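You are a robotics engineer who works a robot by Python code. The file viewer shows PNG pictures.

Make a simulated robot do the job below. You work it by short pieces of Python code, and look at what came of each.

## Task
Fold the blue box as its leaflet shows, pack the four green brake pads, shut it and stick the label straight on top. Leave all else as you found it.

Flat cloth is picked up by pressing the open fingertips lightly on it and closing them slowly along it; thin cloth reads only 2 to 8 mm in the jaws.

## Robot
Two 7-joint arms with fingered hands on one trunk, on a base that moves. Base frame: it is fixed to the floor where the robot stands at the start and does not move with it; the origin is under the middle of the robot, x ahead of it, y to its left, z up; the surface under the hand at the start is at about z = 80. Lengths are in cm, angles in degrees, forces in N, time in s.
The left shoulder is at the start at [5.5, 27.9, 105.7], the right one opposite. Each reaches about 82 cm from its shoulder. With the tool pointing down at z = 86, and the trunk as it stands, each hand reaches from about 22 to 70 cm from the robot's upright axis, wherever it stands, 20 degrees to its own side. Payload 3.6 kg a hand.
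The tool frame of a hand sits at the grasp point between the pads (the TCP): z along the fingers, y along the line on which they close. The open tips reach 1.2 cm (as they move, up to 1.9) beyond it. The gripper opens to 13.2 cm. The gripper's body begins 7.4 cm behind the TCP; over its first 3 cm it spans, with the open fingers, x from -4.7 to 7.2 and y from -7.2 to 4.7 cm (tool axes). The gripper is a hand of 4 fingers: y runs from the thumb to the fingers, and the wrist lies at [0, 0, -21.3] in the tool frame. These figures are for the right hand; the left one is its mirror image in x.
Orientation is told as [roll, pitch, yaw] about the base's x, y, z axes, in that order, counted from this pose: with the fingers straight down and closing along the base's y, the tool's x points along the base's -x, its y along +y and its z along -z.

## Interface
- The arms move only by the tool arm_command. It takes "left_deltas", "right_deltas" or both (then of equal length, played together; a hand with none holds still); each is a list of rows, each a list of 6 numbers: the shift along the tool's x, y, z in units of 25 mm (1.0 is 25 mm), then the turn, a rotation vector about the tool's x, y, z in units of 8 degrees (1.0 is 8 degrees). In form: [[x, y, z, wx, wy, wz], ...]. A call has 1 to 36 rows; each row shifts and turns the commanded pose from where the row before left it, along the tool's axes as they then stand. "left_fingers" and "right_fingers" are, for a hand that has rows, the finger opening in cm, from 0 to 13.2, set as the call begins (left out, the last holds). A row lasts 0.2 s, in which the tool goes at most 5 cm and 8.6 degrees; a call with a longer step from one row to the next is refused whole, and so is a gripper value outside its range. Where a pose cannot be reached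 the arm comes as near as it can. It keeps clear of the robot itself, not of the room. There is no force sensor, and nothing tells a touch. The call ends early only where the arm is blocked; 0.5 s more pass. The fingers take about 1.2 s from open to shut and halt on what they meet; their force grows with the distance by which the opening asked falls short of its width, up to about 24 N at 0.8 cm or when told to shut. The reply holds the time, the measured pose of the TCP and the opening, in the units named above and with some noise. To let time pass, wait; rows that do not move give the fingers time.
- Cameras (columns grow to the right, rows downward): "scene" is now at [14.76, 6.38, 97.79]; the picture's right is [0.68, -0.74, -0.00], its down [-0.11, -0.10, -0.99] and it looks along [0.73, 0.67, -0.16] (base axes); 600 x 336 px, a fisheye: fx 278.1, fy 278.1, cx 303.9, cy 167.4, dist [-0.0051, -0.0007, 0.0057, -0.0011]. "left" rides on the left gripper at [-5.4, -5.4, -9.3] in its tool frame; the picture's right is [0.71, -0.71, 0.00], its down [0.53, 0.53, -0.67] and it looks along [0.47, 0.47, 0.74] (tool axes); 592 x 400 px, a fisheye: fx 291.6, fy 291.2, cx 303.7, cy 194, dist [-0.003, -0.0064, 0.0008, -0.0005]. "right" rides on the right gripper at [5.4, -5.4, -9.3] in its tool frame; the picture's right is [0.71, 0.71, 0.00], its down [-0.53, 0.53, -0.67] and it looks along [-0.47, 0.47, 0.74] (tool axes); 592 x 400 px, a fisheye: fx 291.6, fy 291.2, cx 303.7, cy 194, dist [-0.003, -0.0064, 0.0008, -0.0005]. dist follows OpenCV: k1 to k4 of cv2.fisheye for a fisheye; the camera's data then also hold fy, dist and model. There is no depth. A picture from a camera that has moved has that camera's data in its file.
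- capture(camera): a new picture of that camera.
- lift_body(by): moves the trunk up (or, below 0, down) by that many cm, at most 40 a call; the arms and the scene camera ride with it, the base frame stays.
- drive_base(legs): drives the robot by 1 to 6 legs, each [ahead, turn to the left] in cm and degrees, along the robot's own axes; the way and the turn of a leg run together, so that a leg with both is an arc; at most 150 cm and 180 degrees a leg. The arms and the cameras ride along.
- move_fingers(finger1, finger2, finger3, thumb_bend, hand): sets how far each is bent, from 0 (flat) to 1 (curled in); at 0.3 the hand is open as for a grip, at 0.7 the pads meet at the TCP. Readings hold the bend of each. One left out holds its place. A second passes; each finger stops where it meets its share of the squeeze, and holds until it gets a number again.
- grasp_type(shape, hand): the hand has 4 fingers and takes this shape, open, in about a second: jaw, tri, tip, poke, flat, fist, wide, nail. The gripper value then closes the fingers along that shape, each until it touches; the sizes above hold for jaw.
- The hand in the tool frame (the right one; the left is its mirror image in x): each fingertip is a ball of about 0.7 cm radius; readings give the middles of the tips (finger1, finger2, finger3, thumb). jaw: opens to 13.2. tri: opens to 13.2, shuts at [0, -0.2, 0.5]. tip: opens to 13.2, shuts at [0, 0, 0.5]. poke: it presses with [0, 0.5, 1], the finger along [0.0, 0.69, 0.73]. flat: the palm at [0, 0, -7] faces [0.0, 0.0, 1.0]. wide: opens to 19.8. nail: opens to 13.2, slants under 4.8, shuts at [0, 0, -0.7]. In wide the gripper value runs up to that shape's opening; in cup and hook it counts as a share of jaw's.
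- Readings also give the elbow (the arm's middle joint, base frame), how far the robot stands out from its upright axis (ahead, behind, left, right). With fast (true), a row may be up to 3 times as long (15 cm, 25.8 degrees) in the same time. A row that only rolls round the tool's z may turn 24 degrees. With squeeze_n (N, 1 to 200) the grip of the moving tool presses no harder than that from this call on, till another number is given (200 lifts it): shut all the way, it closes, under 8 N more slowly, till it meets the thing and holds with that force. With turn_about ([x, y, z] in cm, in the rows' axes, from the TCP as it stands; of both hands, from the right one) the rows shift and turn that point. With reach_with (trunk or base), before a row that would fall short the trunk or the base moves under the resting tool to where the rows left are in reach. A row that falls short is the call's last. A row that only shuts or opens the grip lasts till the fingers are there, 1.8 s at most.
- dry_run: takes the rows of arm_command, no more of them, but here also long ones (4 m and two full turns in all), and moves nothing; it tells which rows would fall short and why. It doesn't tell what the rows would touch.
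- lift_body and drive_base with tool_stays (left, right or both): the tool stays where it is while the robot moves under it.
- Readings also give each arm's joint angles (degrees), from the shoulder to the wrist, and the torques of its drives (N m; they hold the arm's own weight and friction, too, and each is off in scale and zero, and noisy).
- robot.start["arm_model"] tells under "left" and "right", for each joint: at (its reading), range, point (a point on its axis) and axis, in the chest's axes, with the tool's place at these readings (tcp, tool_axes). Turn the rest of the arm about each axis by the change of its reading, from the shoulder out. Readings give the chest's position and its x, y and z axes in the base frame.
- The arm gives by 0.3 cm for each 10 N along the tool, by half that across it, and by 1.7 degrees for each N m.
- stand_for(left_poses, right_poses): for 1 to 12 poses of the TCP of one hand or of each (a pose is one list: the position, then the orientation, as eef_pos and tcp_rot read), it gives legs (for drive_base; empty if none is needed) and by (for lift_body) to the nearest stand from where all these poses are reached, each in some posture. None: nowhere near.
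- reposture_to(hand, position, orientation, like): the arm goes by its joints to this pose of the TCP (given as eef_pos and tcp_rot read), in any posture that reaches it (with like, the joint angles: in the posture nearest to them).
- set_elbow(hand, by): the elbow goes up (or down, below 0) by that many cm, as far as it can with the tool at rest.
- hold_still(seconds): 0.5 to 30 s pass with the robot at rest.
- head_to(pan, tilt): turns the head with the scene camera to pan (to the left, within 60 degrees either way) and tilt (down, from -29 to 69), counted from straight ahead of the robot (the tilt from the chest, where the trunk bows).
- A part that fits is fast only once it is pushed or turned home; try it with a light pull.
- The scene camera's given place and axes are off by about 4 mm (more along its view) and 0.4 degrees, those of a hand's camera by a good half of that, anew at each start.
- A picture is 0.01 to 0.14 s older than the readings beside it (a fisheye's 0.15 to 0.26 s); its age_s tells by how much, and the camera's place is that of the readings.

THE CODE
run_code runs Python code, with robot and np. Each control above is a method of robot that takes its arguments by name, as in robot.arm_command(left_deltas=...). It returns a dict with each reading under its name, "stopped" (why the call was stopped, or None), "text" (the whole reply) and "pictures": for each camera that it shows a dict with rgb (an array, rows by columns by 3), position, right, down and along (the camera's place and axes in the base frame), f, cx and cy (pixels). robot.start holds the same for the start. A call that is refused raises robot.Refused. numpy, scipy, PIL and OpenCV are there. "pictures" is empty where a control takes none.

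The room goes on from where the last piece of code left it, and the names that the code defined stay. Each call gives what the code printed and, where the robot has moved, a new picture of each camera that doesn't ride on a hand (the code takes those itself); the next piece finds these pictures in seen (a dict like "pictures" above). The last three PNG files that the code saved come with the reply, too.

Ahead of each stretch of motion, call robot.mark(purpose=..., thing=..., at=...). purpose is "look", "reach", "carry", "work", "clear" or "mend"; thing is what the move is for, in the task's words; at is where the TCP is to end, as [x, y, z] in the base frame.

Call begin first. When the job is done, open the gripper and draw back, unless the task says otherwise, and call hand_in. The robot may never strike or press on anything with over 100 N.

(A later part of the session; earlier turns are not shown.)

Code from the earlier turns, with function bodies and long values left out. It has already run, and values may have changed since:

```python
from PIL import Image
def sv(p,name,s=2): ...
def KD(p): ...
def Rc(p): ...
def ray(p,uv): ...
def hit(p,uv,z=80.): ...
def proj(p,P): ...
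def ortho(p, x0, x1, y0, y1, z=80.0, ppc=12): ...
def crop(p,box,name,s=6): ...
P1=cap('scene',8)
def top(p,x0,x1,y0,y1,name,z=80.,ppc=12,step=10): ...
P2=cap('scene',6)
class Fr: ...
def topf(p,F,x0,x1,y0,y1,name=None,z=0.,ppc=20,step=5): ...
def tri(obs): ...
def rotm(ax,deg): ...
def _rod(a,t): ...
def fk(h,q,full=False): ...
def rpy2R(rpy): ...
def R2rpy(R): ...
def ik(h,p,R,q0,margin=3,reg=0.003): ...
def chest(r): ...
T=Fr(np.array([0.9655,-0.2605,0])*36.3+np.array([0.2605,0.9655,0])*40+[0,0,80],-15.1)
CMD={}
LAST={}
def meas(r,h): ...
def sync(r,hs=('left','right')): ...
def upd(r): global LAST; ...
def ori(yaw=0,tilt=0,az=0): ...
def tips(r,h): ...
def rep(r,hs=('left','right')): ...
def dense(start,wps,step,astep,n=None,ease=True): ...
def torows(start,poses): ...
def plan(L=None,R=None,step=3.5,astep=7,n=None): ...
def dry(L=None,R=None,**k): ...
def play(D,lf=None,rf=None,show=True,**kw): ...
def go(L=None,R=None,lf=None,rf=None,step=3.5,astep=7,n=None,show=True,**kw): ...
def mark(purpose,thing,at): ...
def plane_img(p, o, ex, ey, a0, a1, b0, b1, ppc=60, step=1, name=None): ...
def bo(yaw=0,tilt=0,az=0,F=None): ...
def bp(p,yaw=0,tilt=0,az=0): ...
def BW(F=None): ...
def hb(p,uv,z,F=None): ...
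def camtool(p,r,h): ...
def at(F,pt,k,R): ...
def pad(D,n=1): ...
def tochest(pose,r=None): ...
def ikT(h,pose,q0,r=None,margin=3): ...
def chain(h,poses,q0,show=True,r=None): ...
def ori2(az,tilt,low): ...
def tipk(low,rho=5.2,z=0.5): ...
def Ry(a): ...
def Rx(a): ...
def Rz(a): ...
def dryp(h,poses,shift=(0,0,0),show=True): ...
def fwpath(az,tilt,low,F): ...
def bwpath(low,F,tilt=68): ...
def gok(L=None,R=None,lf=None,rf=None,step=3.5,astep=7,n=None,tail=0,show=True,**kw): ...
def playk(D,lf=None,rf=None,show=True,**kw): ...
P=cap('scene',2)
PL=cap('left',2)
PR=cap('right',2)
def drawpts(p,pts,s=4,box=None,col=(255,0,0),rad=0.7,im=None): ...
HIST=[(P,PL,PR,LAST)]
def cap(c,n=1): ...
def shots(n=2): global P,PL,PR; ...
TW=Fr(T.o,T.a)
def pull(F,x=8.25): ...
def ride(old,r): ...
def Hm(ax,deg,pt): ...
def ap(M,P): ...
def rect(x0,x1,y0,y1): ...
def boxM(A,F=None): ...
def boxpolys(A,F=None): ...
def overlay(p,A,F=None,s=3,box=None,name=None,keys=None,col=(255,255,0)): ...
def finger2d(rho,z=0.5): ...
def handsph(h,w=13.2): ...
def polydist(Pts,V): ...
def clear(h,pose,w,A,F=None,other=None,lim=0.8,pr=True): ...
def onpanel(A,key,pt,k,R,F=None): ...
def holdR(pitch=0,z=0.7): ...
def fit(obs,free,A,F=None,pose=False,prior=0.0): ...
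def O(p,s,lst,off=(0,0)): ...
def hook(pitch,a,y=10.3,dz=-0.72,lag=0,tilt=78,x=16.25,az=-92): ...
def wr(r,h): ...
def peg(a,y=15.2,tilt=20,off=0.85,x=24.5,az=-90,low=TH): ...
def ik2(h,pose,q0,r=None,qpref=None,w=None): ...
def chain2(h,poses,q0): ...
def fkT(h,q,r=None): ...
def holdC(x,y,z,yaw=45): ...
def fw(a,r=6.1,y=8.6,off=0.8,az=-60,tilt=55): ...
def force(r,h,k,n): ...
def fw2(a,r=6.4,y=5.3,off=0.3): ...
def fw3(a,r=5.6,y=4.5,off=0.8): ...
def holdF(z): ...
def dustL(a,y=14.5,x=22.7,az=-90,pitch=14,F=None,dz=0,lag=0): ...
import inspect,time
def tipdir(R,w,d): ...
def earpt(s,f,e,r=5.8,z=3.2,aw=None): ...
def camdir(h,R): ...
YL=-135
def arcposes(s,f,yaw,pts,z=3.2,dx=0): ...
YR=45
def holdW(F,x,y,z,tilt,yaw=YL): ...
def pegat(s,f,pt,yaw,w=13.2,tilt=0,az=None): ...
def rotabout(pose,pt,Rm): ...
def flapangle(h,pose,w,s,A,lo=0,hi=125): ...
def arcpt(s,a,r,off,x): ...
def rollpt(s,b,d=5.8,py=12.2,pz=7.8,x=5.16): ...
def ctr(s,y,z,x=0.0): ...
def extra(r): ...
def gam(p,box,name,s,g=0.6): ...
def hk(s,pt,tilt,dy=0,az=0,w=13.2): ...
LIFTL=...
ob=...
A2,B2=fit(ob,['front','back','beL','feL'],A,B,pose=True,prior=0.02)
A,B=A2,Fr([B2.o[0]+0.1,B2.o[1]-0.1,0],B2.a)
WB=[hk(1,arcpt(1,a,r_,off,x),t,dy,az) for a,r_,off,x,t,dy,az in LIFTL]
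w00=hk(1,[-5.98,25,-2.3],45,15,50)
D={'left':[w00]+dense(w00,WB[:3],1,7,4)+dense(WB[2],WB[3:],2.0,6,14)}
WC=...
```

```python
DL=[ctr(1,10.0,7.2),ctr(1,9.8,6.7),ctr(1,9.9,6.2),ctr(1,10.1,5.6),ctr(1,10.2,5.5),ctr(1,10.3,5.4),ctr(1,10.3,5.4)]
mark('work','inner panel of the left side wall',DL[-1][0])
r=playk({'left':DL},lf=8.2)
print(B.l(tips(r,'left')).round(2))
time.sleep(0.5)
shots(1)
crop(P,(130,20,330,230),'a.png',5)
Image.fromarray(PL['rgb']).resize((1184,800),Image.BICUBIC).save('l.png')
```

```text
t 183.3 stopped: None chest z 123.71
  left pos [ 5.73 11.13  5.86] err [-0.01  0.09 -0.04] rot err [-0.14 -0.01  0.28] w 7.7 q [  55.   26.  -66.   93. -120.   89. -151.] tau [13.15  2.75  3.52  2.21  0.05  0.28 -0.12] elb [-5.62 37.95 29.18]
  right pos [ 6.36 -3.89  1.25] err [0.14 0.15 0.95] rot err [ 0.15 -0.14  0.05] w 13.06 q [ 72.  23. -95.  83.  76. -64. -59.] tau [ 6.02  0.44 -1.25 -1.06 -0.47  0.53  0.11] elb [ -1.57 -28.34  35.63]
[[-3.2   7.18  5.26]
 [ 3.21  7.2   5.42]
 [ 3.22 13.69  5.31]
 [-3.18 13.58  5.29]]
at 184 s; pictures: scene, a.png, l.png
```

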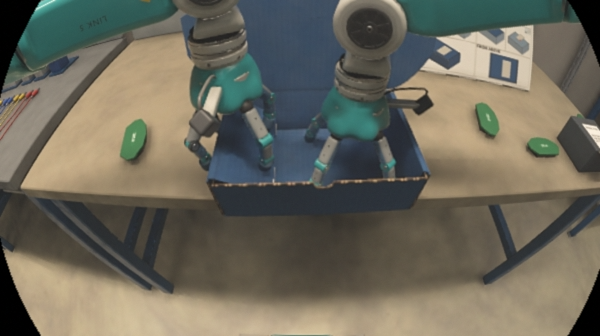

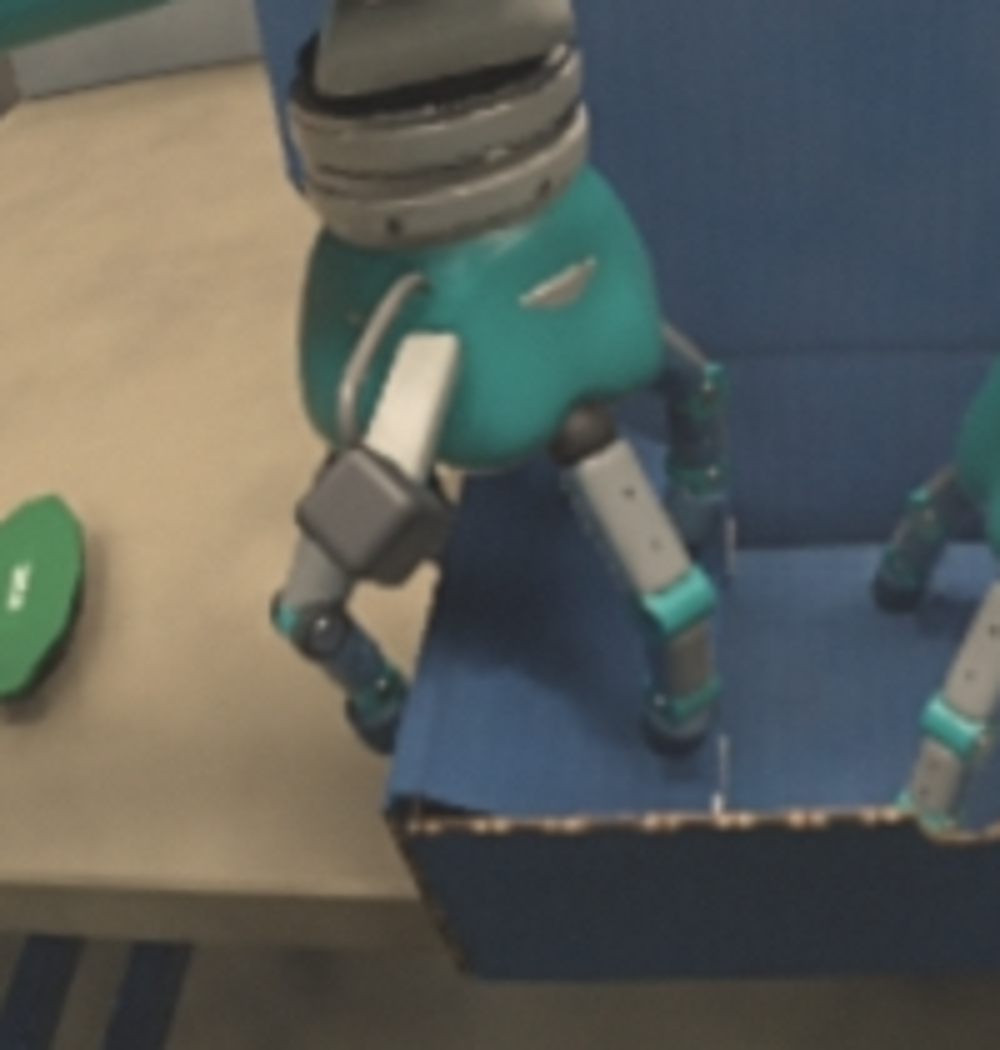

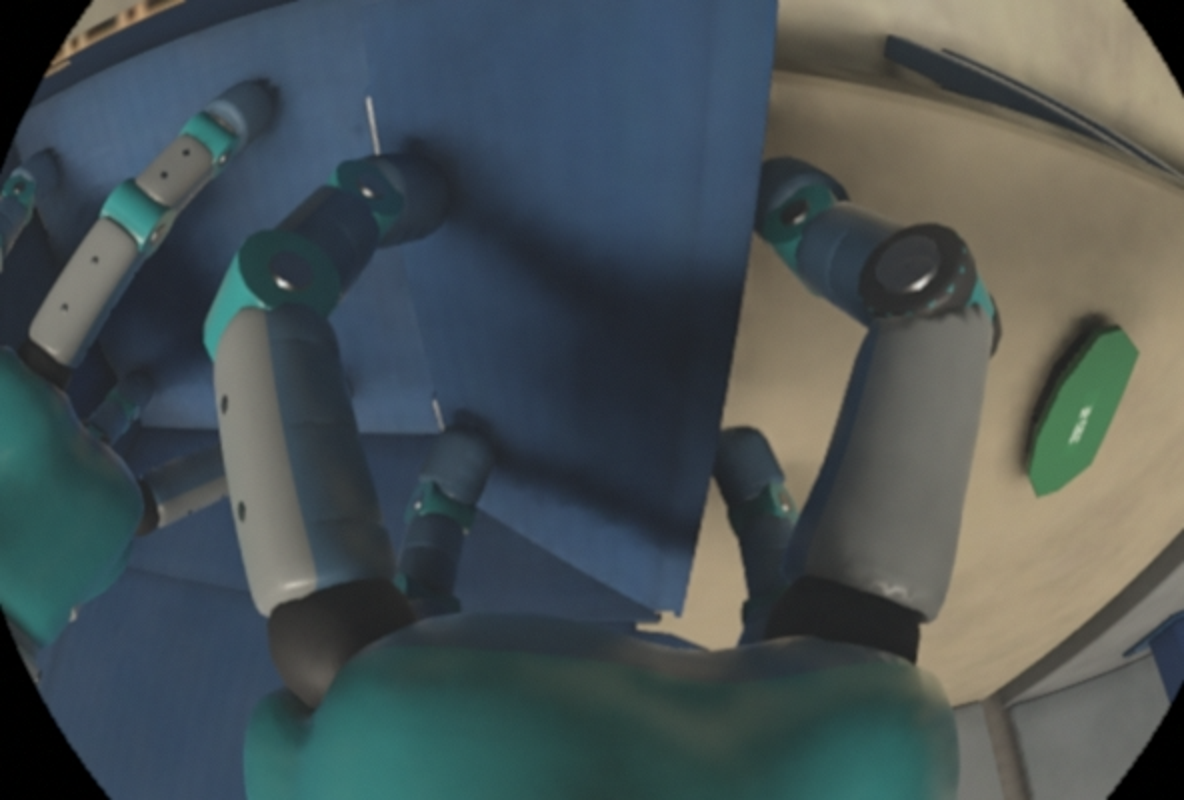

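```python
DL=[ctr(1,10.5,5.2),ctr(1,10.7,4.9),ctr(1,10.8,4.5),ctr(1,10.85,4.1),ctr(1,10.85,3.9)]
mark('work','inner panel of the left side wall',DL[-1][0])
r=playk({'left':DL},lf=5.2,squeeze_n=9)
print(B.l(tips(r,'left')).round(2))
w=r['left_gripper_width']
if w<6.0 and not r['stopped']:
    DL=[ctr(1,10.95,3.4),ctr(1,11.05,2.9),ctr(1,11.1,2.5)]
    mark('work','inner panel of the left side wall',DL[-1][0])
    r=playk({'left':DL})
    print(B.l(tips(r,'left')).round(2))
time.sleep(0.4)
shots(1)
crop(P,(130,20,330,230),'a.png',5)
Image.fromarray(PL['rgb']).resize((1184,800),Image.BICUBIC).save('l.png')
```

```text
t 185.1 stopped: None chest z 123.71
  left pos [ 5.6  11.83  4.53] err [-0.12  0.24  0.13] rot err [-0.07 -0.07  0.08] w 5.85 q [  54.   27.  -67.   92. -121.   88. -152.] tau [11.98  2.99  3.3   2.26  0.05  0.3  -0.12] elb [-5.84 38.12 28.52]
  right pos [ 6.37 -3.88  1.26] err [0.16 0.17 0.96] rot err [-0.08  0.21  0.05] w 13.14 q [ 72.  23. -95.  83.  76. -65. -59.] tau [ 6.06  0.39 -1.26 -0.3  -0.4   0.77  0.16] elb [ -1.85 -28.26  35.65]
[[-2.71  8.55  4.16]
 [ 2.42  8.55  4.08]
 [ 2.16 13.28  4.12]
 [-2.4  13.44  4.12]]
t 186.3 stopped: None chest z 123.71
  left pos [ 5.74 11.98  3.18] err [0.03 0.14 0.18] rot err [-0.14 -0.    0.08] w 5.82 q [  53.   26.  -68.   90. -122.   86. -152.] tau [12.43  4.42  3.44  2.31 -0.07  0.45 -0.11] elb [-6.12 38.26 28.15]
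  right pos [ 6.38 -3.87  1.34] err [0.16 0.18 1.04] rot err [-0.07 -0.21 -0.05] w 13.19 q [ 72.  23. -95.  83.  76. -65. -59.] tau [ 5.99  0.98 -1.39 -1.23 -0.34  0.68  0.12] elb [ -1.85 -28.26  35.65]
[[-2.57  8.69  2.82]
 [ 2.52  8.73  2.78]
 [ 2.23 13.45  2.78]
 [-2.26 13.58  2.77]]
at 187 s; pictures: scene, a.png, l.png
```

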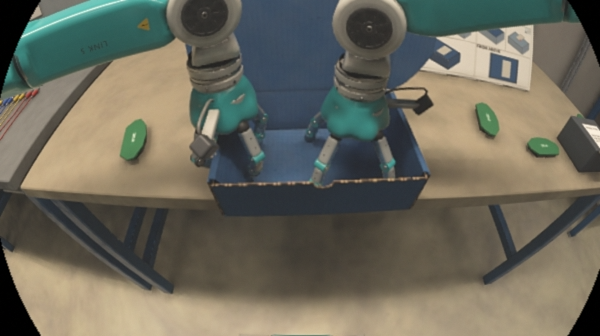

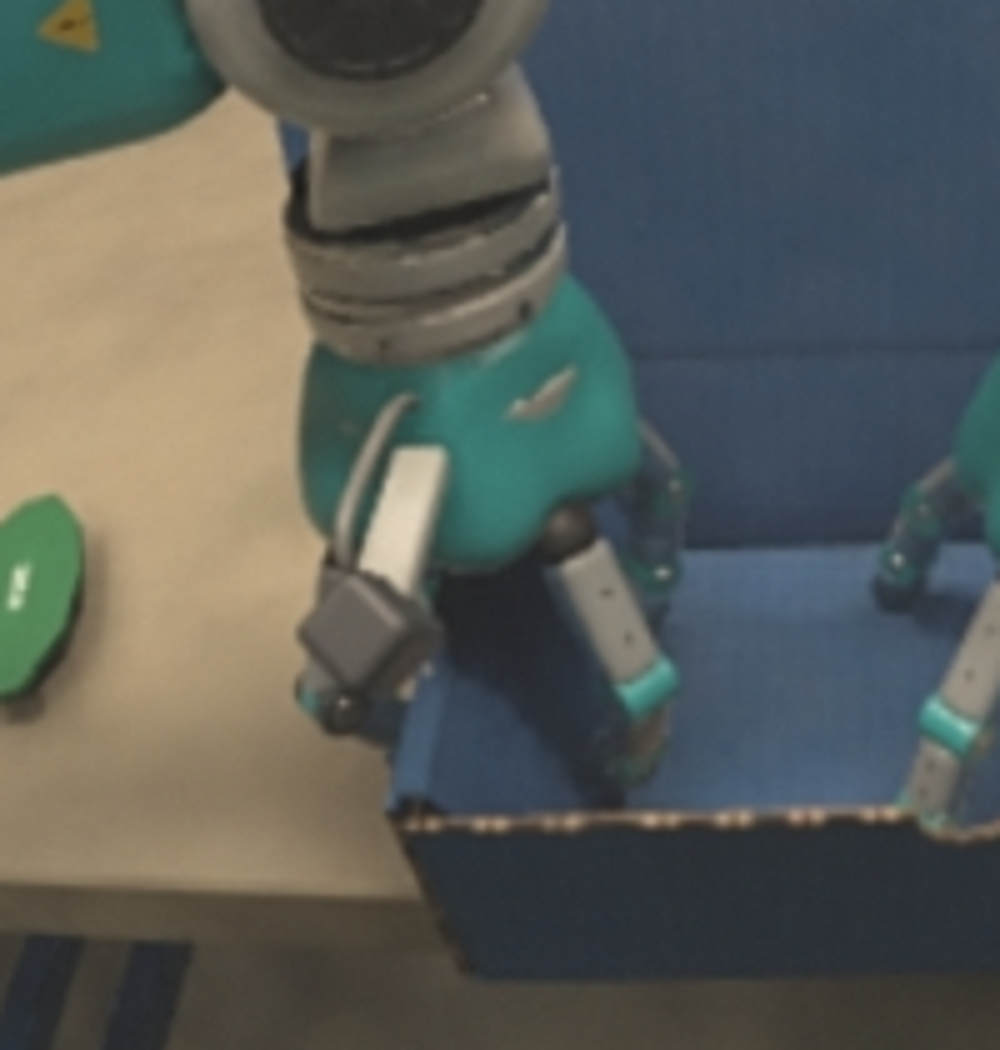

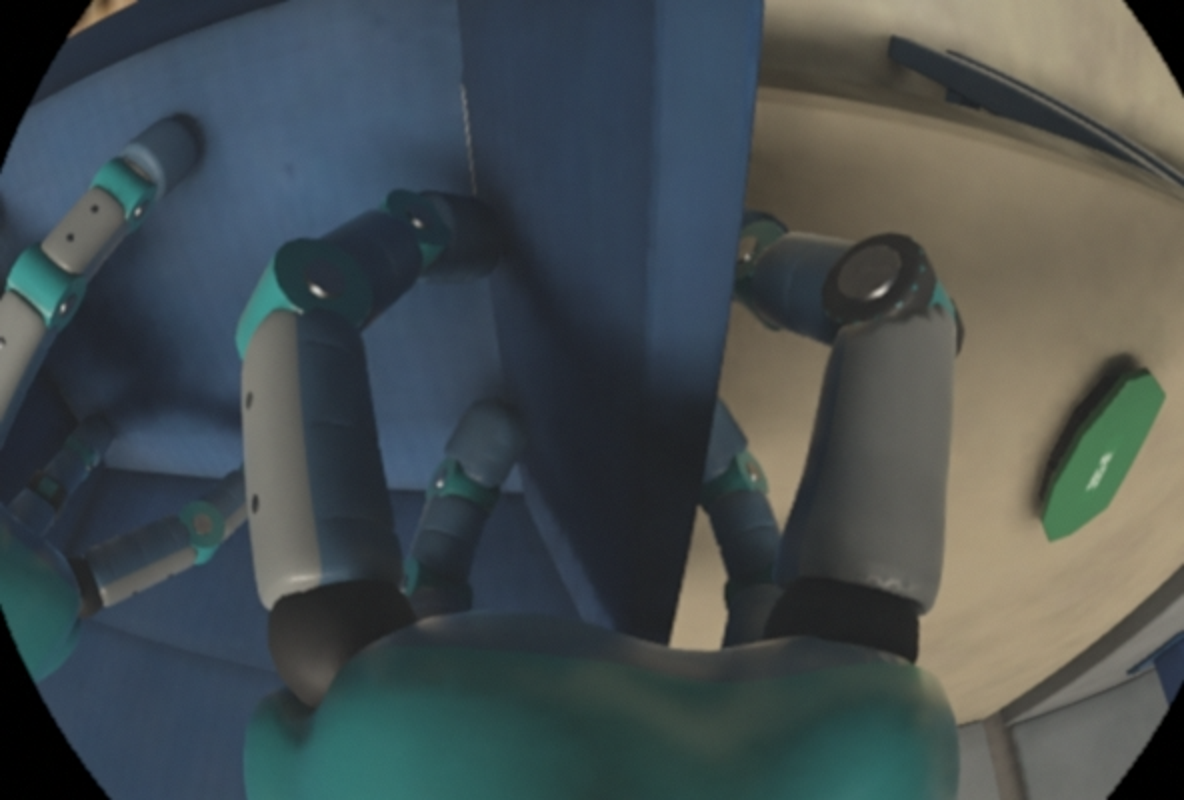

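```python
DL=[ctr(1,11.4,2.4),ctr(1,11.7,2.3),ctr(1,11.9,2.3)]+[ctr(1,11.95,2.3)]*3+[ctr(1,11.95,1.9),ctr(1,11.95,1.5),ctr(1,11.95,1.5)]
mark('work','tabs of the left side wall',DL[-1][0])
r=playk({'left':DL},lf=0,squeeze_n=200)
extra(r)
print(B.l(tips(r,'left')).round(2))
shots(2)
crop(P,(130,20,330,230),'a.png',5)
Image.fromarray(PL['rgb']).resize((1184,800),Image.BICUBIC).save('l.png')
```

```text
t 189.4 stopped: None chest z 123.71
  left pos [ 5.69 12.93  2.71] err [0.   0.24 0.71] rot err [-0.06 -0.36  0.38] w 2.96 q [  53.   28.  -69.   91. -122.   85. -153.] tau [ 8.2   0.83  1.45  1.17 -0.03 -1.13 -0.18] elb [-6.3  38.73 28.26]
  right pos [ 6.39 -3.84  1.33] err [0.18 0.2  1.03] rot err [ 0.   -0.14 -0.05] w 13.18 q [ 72.  23. -95.  83.  76. -64. -59.] tau [ 5.21  1.2  -1.59  0.21  0.07  0.51  0.09] elb [ -1.85 -28.26  35.65]
[] ['stopped', 'text', 'time', 'trunk travel left (down, up)', 'robot x, y, heading', 'stands out', 'head pan, tilt', 'pictures']
[[-0.92 11.3   2.67]
 [ 0.95 11.23  2.74]
 [ 0.93 13.1   2.63]
 [-0.78 13.    2.66]]
at 189 s; pictures: scene, a.png, l.png
```

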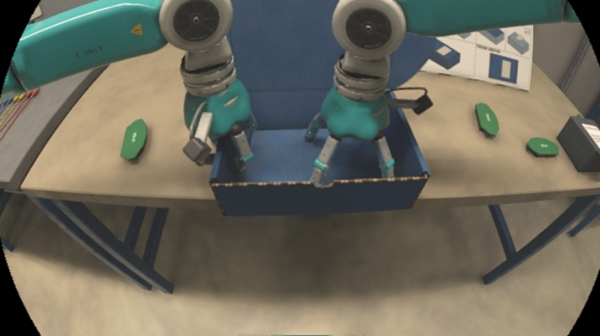

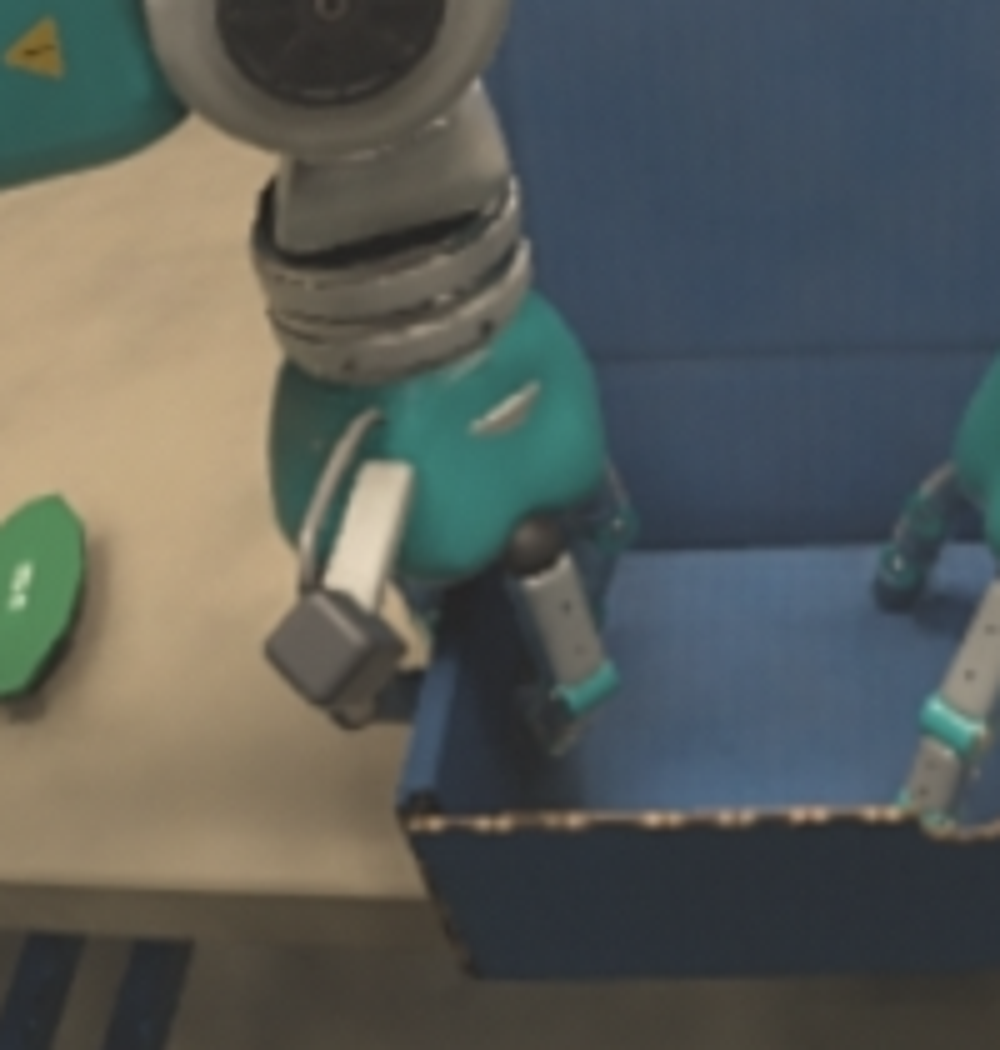

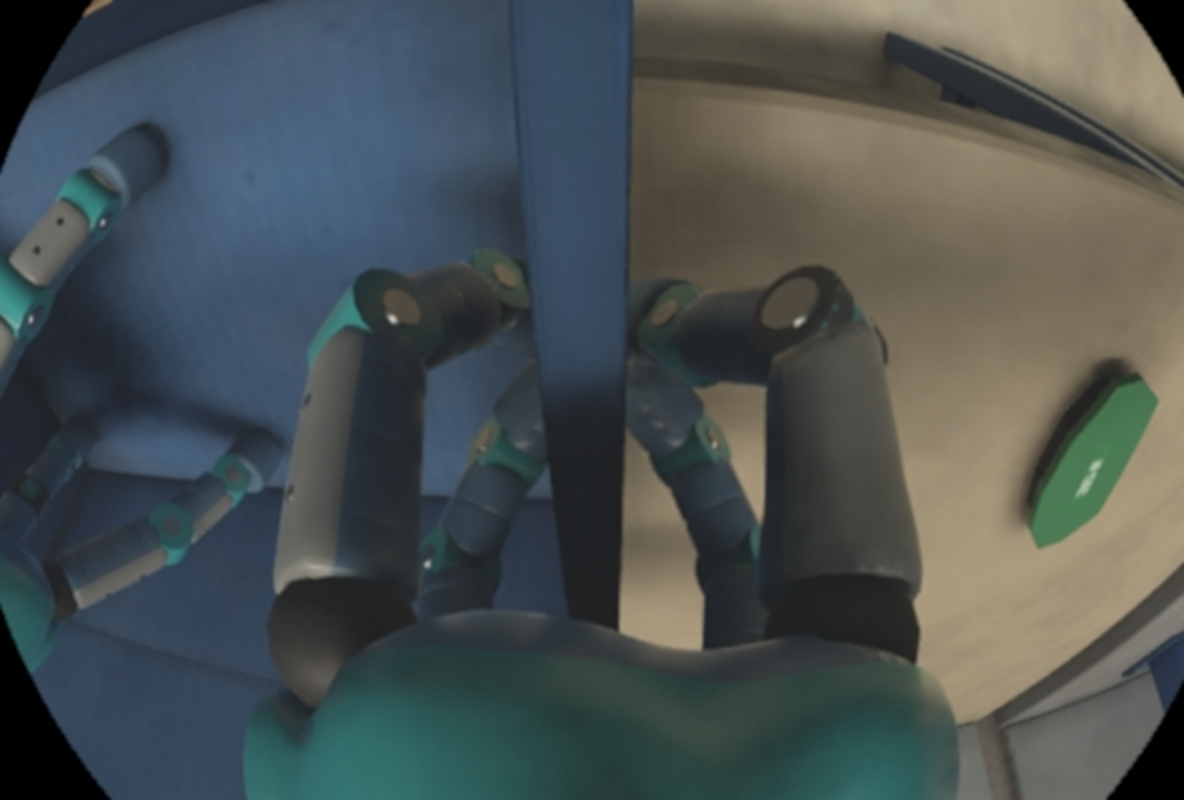

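```python
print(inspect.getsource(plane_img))
print(P1['position'],P2['position'])
Image.fromarray(P1['rgb']).resize((1200,672),Image.BICUBIC).save('a.png')
Image.fromarray(P2['rgb']).resize((1200,672),Image.BICUBIC).save('b.png')
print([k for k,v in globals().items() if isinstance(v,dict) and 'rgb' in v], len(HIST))
```

```text
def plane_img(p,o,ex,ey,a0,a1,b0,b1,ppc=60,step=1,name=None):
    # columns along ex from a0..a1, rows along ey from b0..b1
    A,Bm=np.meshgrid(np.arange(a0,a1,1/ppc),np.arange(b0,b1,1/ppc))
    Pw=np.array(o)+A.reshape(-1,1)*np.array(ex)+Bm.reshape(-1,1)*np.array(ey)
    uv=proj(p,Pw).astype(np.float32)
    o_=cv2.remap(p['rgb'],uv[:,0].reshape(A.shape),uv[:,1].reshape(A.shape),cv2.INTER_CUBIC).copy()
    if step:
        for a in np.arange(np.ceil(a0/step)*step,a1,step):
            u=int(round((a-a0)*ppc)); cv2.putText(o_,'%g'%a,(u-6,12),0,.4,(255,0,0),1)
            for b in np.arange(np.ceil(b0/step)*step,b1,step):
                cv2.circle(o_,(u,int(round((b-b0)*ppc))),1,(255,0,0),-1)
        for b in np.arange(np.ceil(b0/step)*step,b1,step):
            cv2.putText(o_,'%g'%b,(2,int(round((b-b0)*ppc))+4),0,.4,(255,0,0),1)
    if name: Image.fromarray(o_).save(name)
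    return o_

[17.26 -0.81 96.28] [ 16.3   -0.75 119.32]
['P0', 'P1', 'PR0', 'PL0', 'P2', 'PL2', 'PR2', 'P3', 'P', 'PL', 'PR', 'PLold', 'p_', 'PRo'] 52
at 189 s; pictures: a.png, b.png
```

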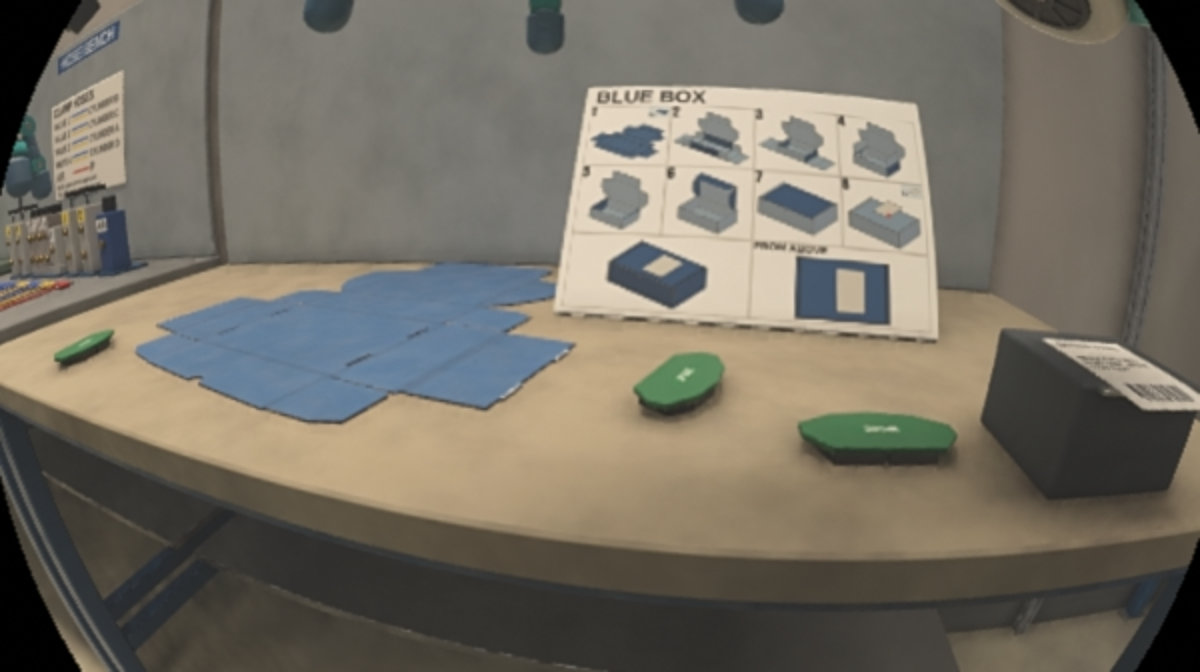

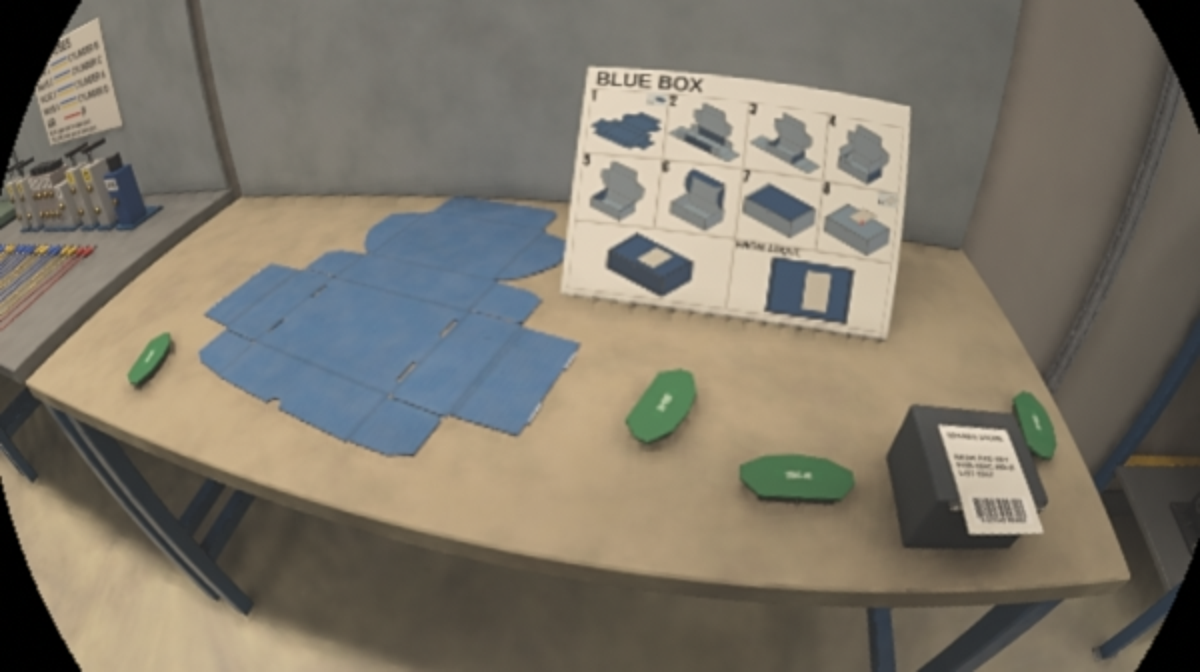

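```python
c1=np.array([[586,86],[917,104],[938,340],[554,315]])/2-0.5; c2=np.array([[589,66],[909,107],[888,339],[562,294]])/2-0.5
Q=np.array([tri([(P1,a),(P2,b)])[0] for a,b in zip(c1,c2)]); print(T.l(Q).round(1))
ex=(Q[1]-Q[0]+Q[2]-Q[3])/2; Wd_=np.linalg.norm(ex); ex/=Wd_; ey=(Q[3]-Q[0]+Q[2]-Q[1])/2; ey-=ex*(ex@ey); Hd=np.linalg.norm(ey); ey/=Hd
o=Q.mean(0)-ex*Wd_/2-ey*Hd/2; print(Wd_,Hd)
LF=(o,ex,ey,Wd_,Hd)
i1=plane_img(P1,o,ex,ey,0,Wd_,0,Hd,ppc=30,step=0); i2=plane_img(P2,o,ex,ey,0,Wd_,0,Hd,ppc=30,step=0)
Image.fromarray(i1).save('a.png'); Image.fromarray(i2).save('b.png')
```

```text
[[ 51.1 -20.9  26. ]
 [ 49.2 -62.4  25.7]
 [ 34.6 -61.9  -0.1]
 [ 36.9 -20.1  -0.3]]
41.6970812454387 29.810468820374457
at 189 s; pictures: a.png, b.png
```

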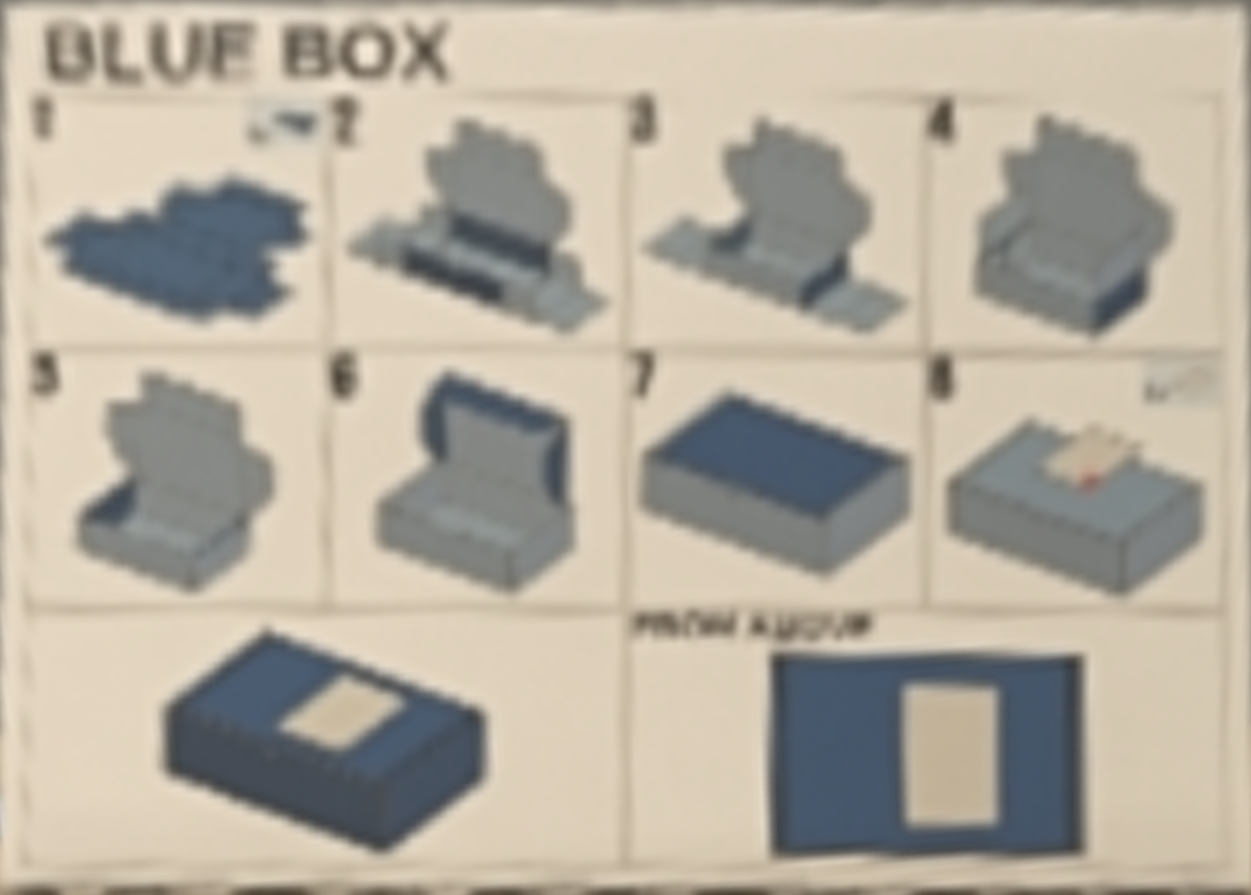

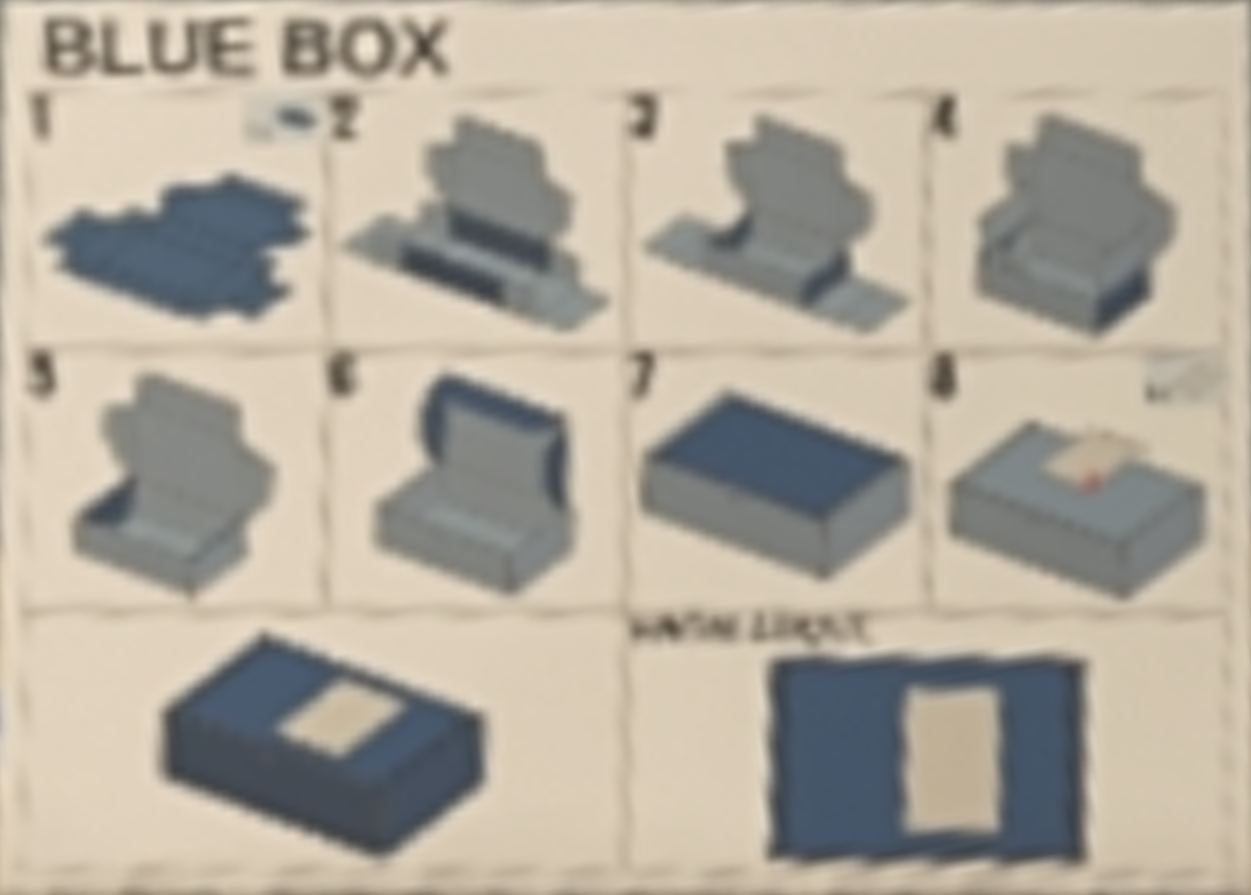

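```python
topf(P2,TW,-5,40,-90,-20,'a.png',z=1.7,ppc=16)
topf(P2,TW,-5,25,-85,-55,'b.png',z=9.5,ppc=25)
topf(PL,TW,0,26,22,46,'c.png',z=1.7,ppc=35,step=2)
```

```text
at 189 s; pictures: a.png, b.png, c.png
```

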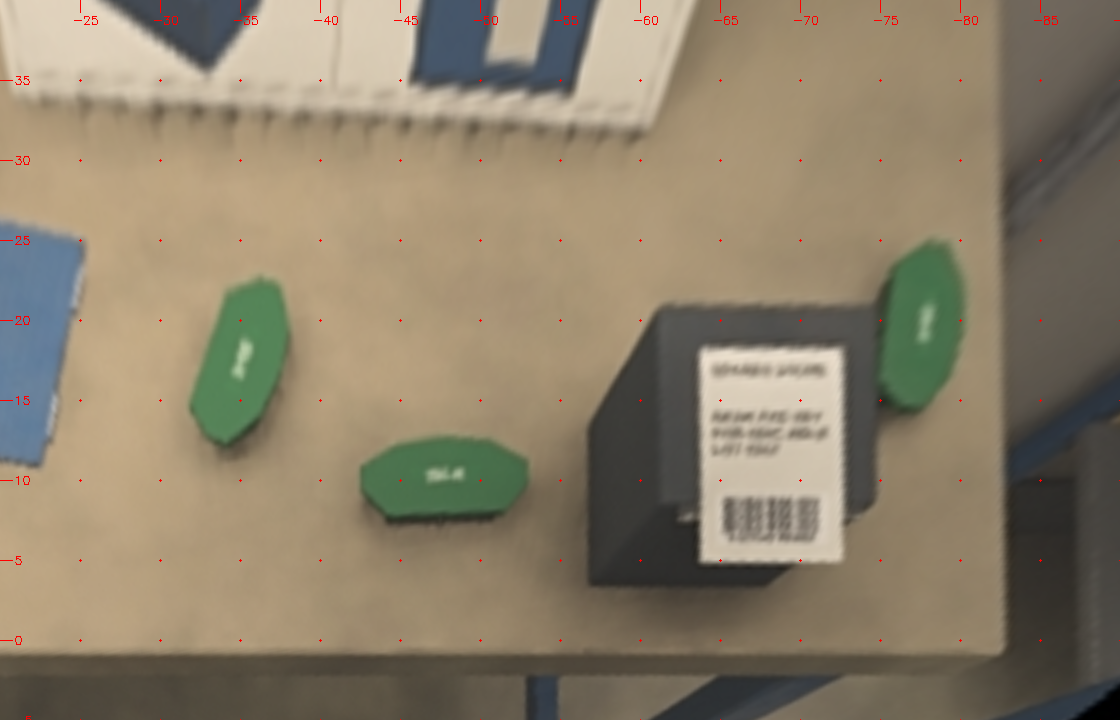

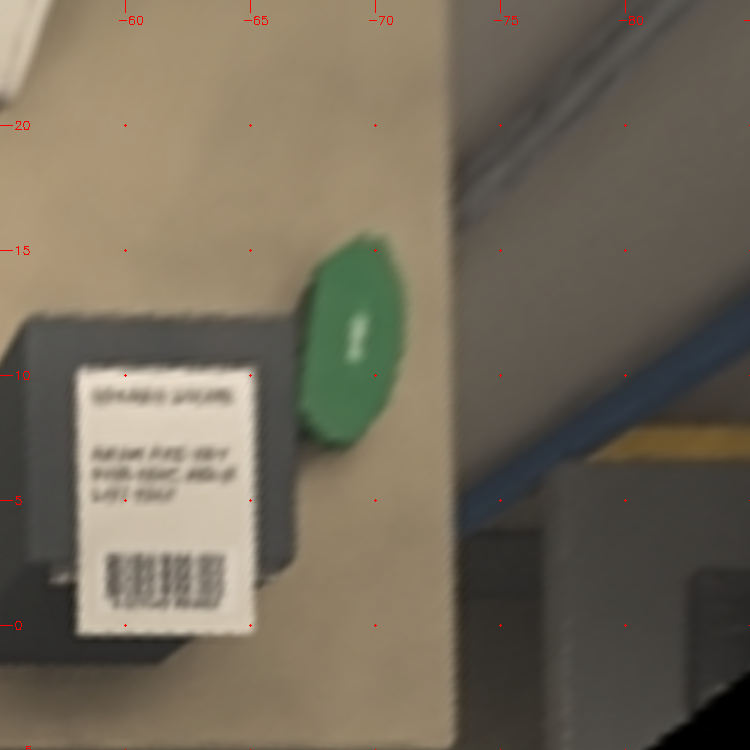

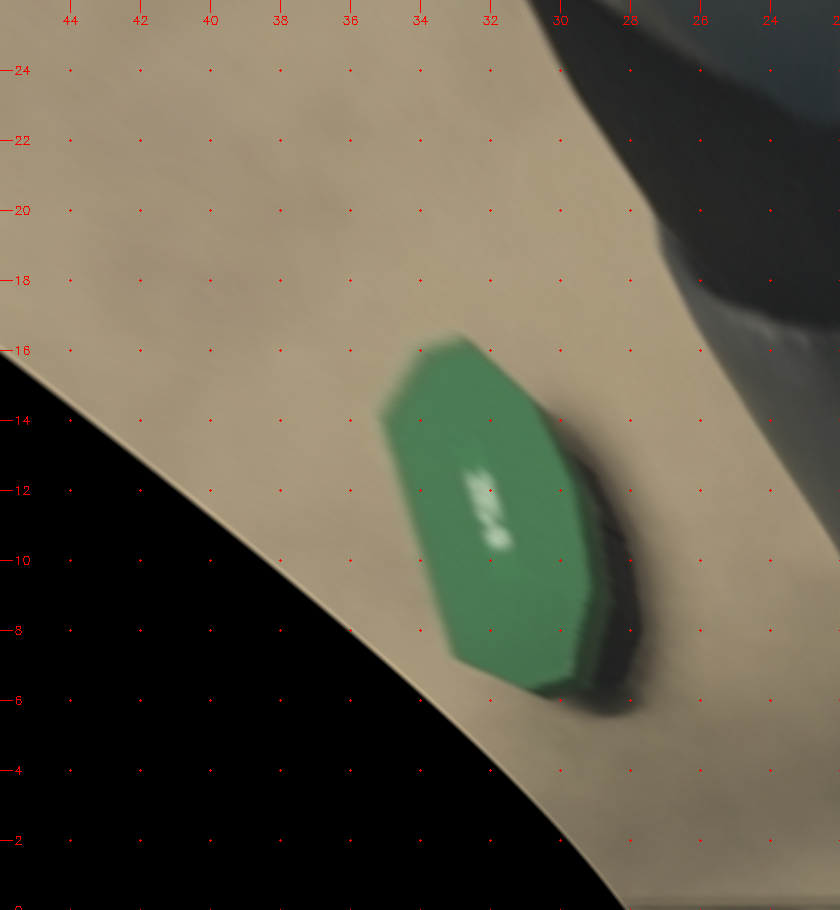

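```python
def ok(h,poses,stand):
    sh=np.array([-35.5-stand[0],2.96-stand[1],0.]); ps=[(np.array(p,float)+sh,R) for p,R in poses]
    t=robot.dry_run(**{h+'_deltas':torows(CMD[h],ps)})['text'].split('\n')[0]
    return 'ok' if t.startswith('every row') else t[:170]
up=lambda x,y,z,yaw:(np.array([x,y,z],float),ori(yaw))
now=(-35.5,2.96)
for bx,by in ((12,-6),(12,-9),(12,-12),(14,-9)):
    print(bx,by,'L place',ok('left',[up(bx,12,14,YL),up(bx+0.5,by+4.2,12,YL),up(bx+0.5,by+4.2,1.8,YL)],now))
for st in ((-29,-15),(-31,-20),(-33,-24),(-35,-28),(-27,-12)):
    r0=up(0+st[0]+35.5,-20+st[1],16,YR)
    print(st,'pad4',ok('right',[r0,up(19.7,-77.6,12,-55),up(19.7,-77.6,1.5,-55)],st))
print(robot.stand_for(right_poses=[list(T.w([19.7,-77.6,1.5]))+[0,0,-70]])['text'][:400])
```

```text
12 -6 L place left hand would fall short: row 2, 3 (row 2: the arm would meet the other arm; short by 4.1 cm and 0.0 degrees; the last pose is in reach with the trunk moved by -20.0 cm
12 -9 L place left hand would fall short: row 2, 3 (row 2: the arm would meet the other arm; short by 7.2 cm and 0.0 degrees; the last pose is in reach with the trunk moved by -20.0 cm
12 -12 L place left hand would fall short: row 2, 3 (row 2: the arm would meet the other arm; short by 10.3 cm and 0.0 degrees; the last pose is in reach with the trunk moved by -25.0 c
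14 -9 L place left hand would fall short: row 2, 3 (row 2: the arm would meet the other arm; short by 5.6 cm and 0.0 degrees; the last pose is in reach with the trunk moved by -25.0 cm
(-29, -15) pad4 right hand would fall short: row 3 (row 3: the arm is stretched; short by 0.9 cm and 0.0 degrees; the last pose is in reach with the trunk moved by -5.0 cm; with reach_wi
(-31, -20) pad4 ok
(-33, -24) pad4 ok
(-35, -28) pad4 ok
(-27, -12) pad4 right hand would fall short: row 3 (row 3: the arm is stretched; short by 2.1 cm and 0.0 degrees; the last pose is in reach with the trunk moved by -5.0 cm; with reach_wi
legs: [[0.0, -45.0], [31.82, 0.0], [0.0, 45.0]]
by: 0.0
at 189 s; pictures: scene
```

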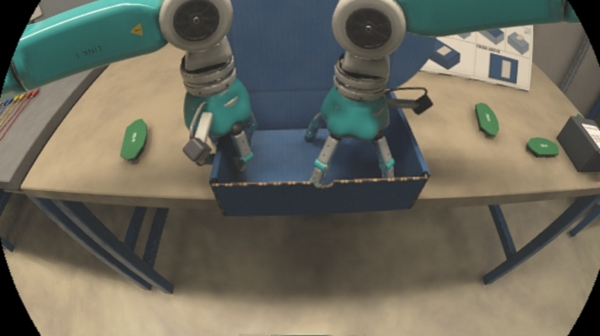

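```python
Bcur=Fr([6.05,0.9,0],1.9); Bn=Fr([11.5,-6.3,0],0)
def moveF(pose,F0,F1,dz=0): return (F1.w(F0.l(pose[0]))+[0,0,dz],F1.R@F0.R.T@pose[1])
l0=(CMD['left'][0]+[0,0,0.65],CMD['left'][1]); r0=(CMD['right'][0]+[0,0,1.75],CMD['right'][1])
l1=moveF(l0,Bcur,Bn); r1=moveF(r0,Bcur,Bn)
DL=[l0,l0]+dense(l0,[l1],1,7,6)+[l1]*3
DR=dense(CMD['right'],[r0],1,7,2)+dense(r0,[r1],1,7,6)+dense(r1,[(r1[0]+[0,0,-1.7],r1[1])],1,7,3)
mark('carry','blue box',l1[0])
r=playk(pad({'left':DL,'right':DR},1))
B=Bn; A.update(outL=90,topL=88,inL=92,beL=90,feL=90,back=85)
shots(2)
overlay(P,A,B,2,name='s.png',keys=['base','front','back','lid','outL','outR','dustL','dustR'])
```

```text
t 192.3 stopped: None chest z 123.85
  left pos [11.78  5.58  2.7 ] err [0.25 0.08 0.05] rot err [-0.49 -0.07  0.18] w 2.9 q [  62.   12.  -69.   64. -118.   81. -163.] tau [13.4   2.29  2.99  2.61  0.36  0.72 -0.1 ] elb [-4.04 29.33 29.7 ]
  right pos [ 11.8  -11.16   1.27] err [0.29 0.09 0.92] rot err [ 0.14 -0.28  0.35] w 13.12 q [ 71.  31. -94.  77.  81. -62. -72.] tau [ 7.24  1.8  -0.7  -0.59 -0.54  0.8   0.08] elb [ -2.15 -32.41  36.73]
at 192 s; pictures: scene, s.png
```

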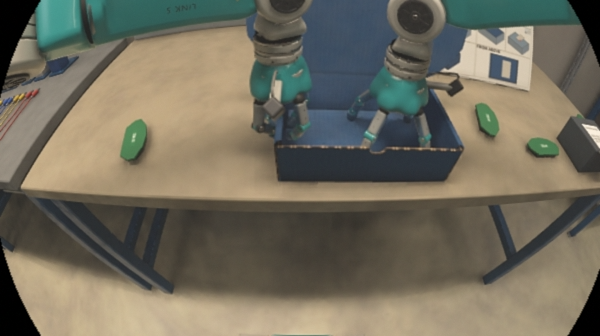

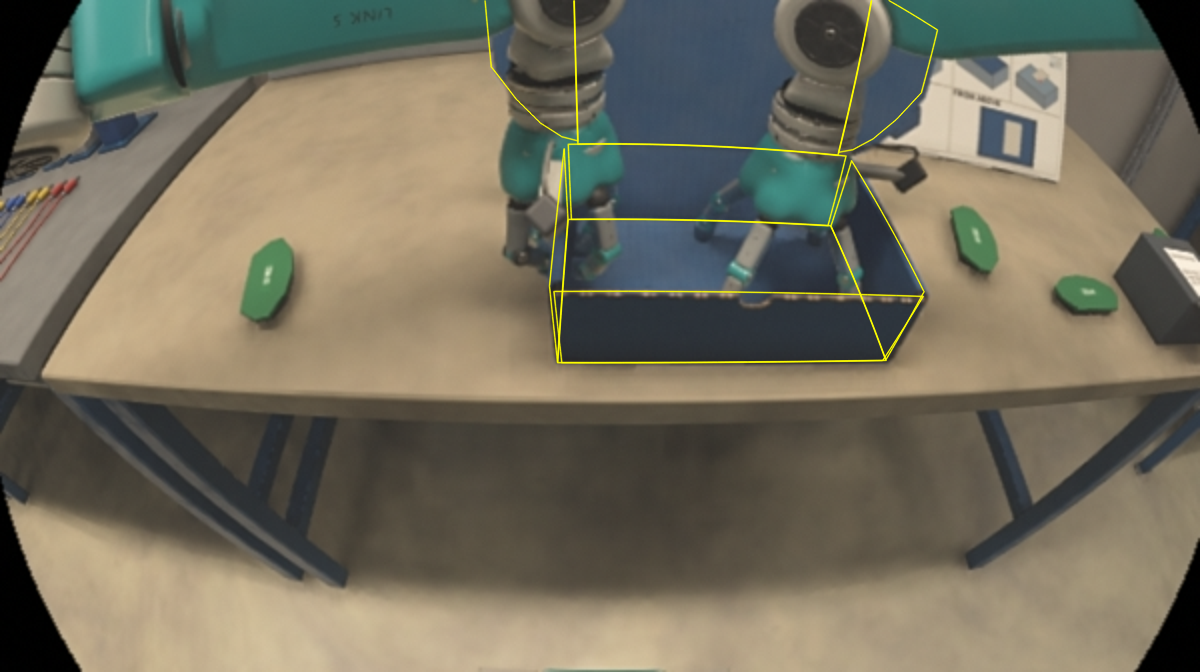

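```python
A.update(lid=1,dustL=0,dustR=0,back=85)
def fing(s,pt,ang,w=13.2,base=None):
    """upright hand; the finger that points front-inward at the base yaw is the peg, turned to point at azimuth ang (as for the left side, mirrored for the right)"""
    y0=base if base is not None else (YL if s>0 else YR)
    k=tipdir(ori(y0),w,[-1,-s,0]); return at(B,[pt[0],s*pt[1],pt[2]],k,ori(y0+s*(ang+135)))
WL=[holdC(0,12.2,5,YL),holdC(0,13.5,10.2,YL+4),fing(1,[1,16.5,11.5],-112),fing(1,[8,19,12.8],-96),fing(1,[11.3,18.6,13.6],-90),fing(1,[11.9,16.9,14.0],-90)]
D=plan(L=WL,step=3)
for i,p in enumerate(D['left']):
    o=clear('left',p,13.2,A,B,other=('right',CMD['right'],13.2),lim=0.6,pr=False)
    print(B.l(p[0]).round(1),[(float(x),y,str(z)) for x,y,z in o[:3]])
DARC=[(8.5,16.9,14.1,-90),(6.0,15.9,14.2,-88),(4.3,14.0,14.2,-84),(3.8,11.6,14.2,-78),(4.5,9.0,14.2,-71),(6.2,7.2,14.2,-65),(8.2,6.5,14.2,-60)]
WD=[fing(1,p[:3],p[3]) for p in DARC]
def dustangle(h,pose,s,A,w=13.2):
    S,N=handsph(h,w); C=S[:,:3]@pose[1].T+pose[0]; k='dustL' if s>0 else 'dustR'
    for a in np.arange(178,-20,-1.):
        d=polydist(C,boxpolys({**A,k:a},B)[k])-S[:,3]-0.08
        if d.min()<0: return a,str(N[d.argmin()]),B.l(C[d.argmin()]).round(1)
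for p in WD:
    da=dustangle('left',p,1,A); print(da,end=''); clear('left',p,13.2,{**A,'dustL':da[0]+2},B,other=('right',CMD['right'],13.2),lim=0.8)
print(dryp('left',dense(CMD['left'],WL+WD,3,7,30)))
```

```text
[ 0.  12.3  5.6] []
[ 0.  13.1  8.5] []
[ 0.4 14.6 10.4] []
[ 1.5 17.3 10.9] []
[ 2.5 20.1 11.4] [(-0.7, 'dustL', 'f2mid'), (-0.6, 'dustL', 'f2dist')]
[ 3.6 22.8 11.9] []
[ 5.5 24.3 12.5] []
[ 7.7 25.6 13. ] []
[10.2 26.1 13.8] [(0.2, 'dustL', 'f1mid'), (0.3, 'dustL', 'f1dist')]
[11.9 24.2 14.5] []
(np.float64(17.0), 'f1mid', array([ 8.5, 16.9, 15.7]))   dustL/f1mid:0.2 dustL/f1dist:0.3 dustL/f1prox:0.6
(np.float64(44.0), 'f1mid', array([ 6. , 15.9, 15.8]))   dustL/f1mid:0.1 dustL/f1dist:0.2
(np.float64(70.0), 'f1mid', array([ 4.3, 14. , 15.8]))   dustL/f1mid:0.1 dustL/f1dist:0.2
(np.float64(96.0), 'f1mid', array([ 3.8, 11.6, 15.8]))   dustL/f1mid:0.2 dustL/f1dist:0.3
(np.float64(125.0), 'f1mid', array([ 4.5,  9. , 15.8]))   dustL/f1dist:0.2 dustL/f1mid:0.2
(np.float64(152.0), 'f1mid', array([ 6.2,  7.2, 15.8]))   dustL/f1dist:0.1 dustL/f1mid:0.1
(np.float64(177.0), 'f1dist', array([ 8.2,  6.5, 14.2]))   dustL/f1dist:0.2 dustL/f1mid:0.2 lid/f1dist:0.2 lid/f1mid:0.2
every row is in reach
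True
at 192 s; pictures: scene
```

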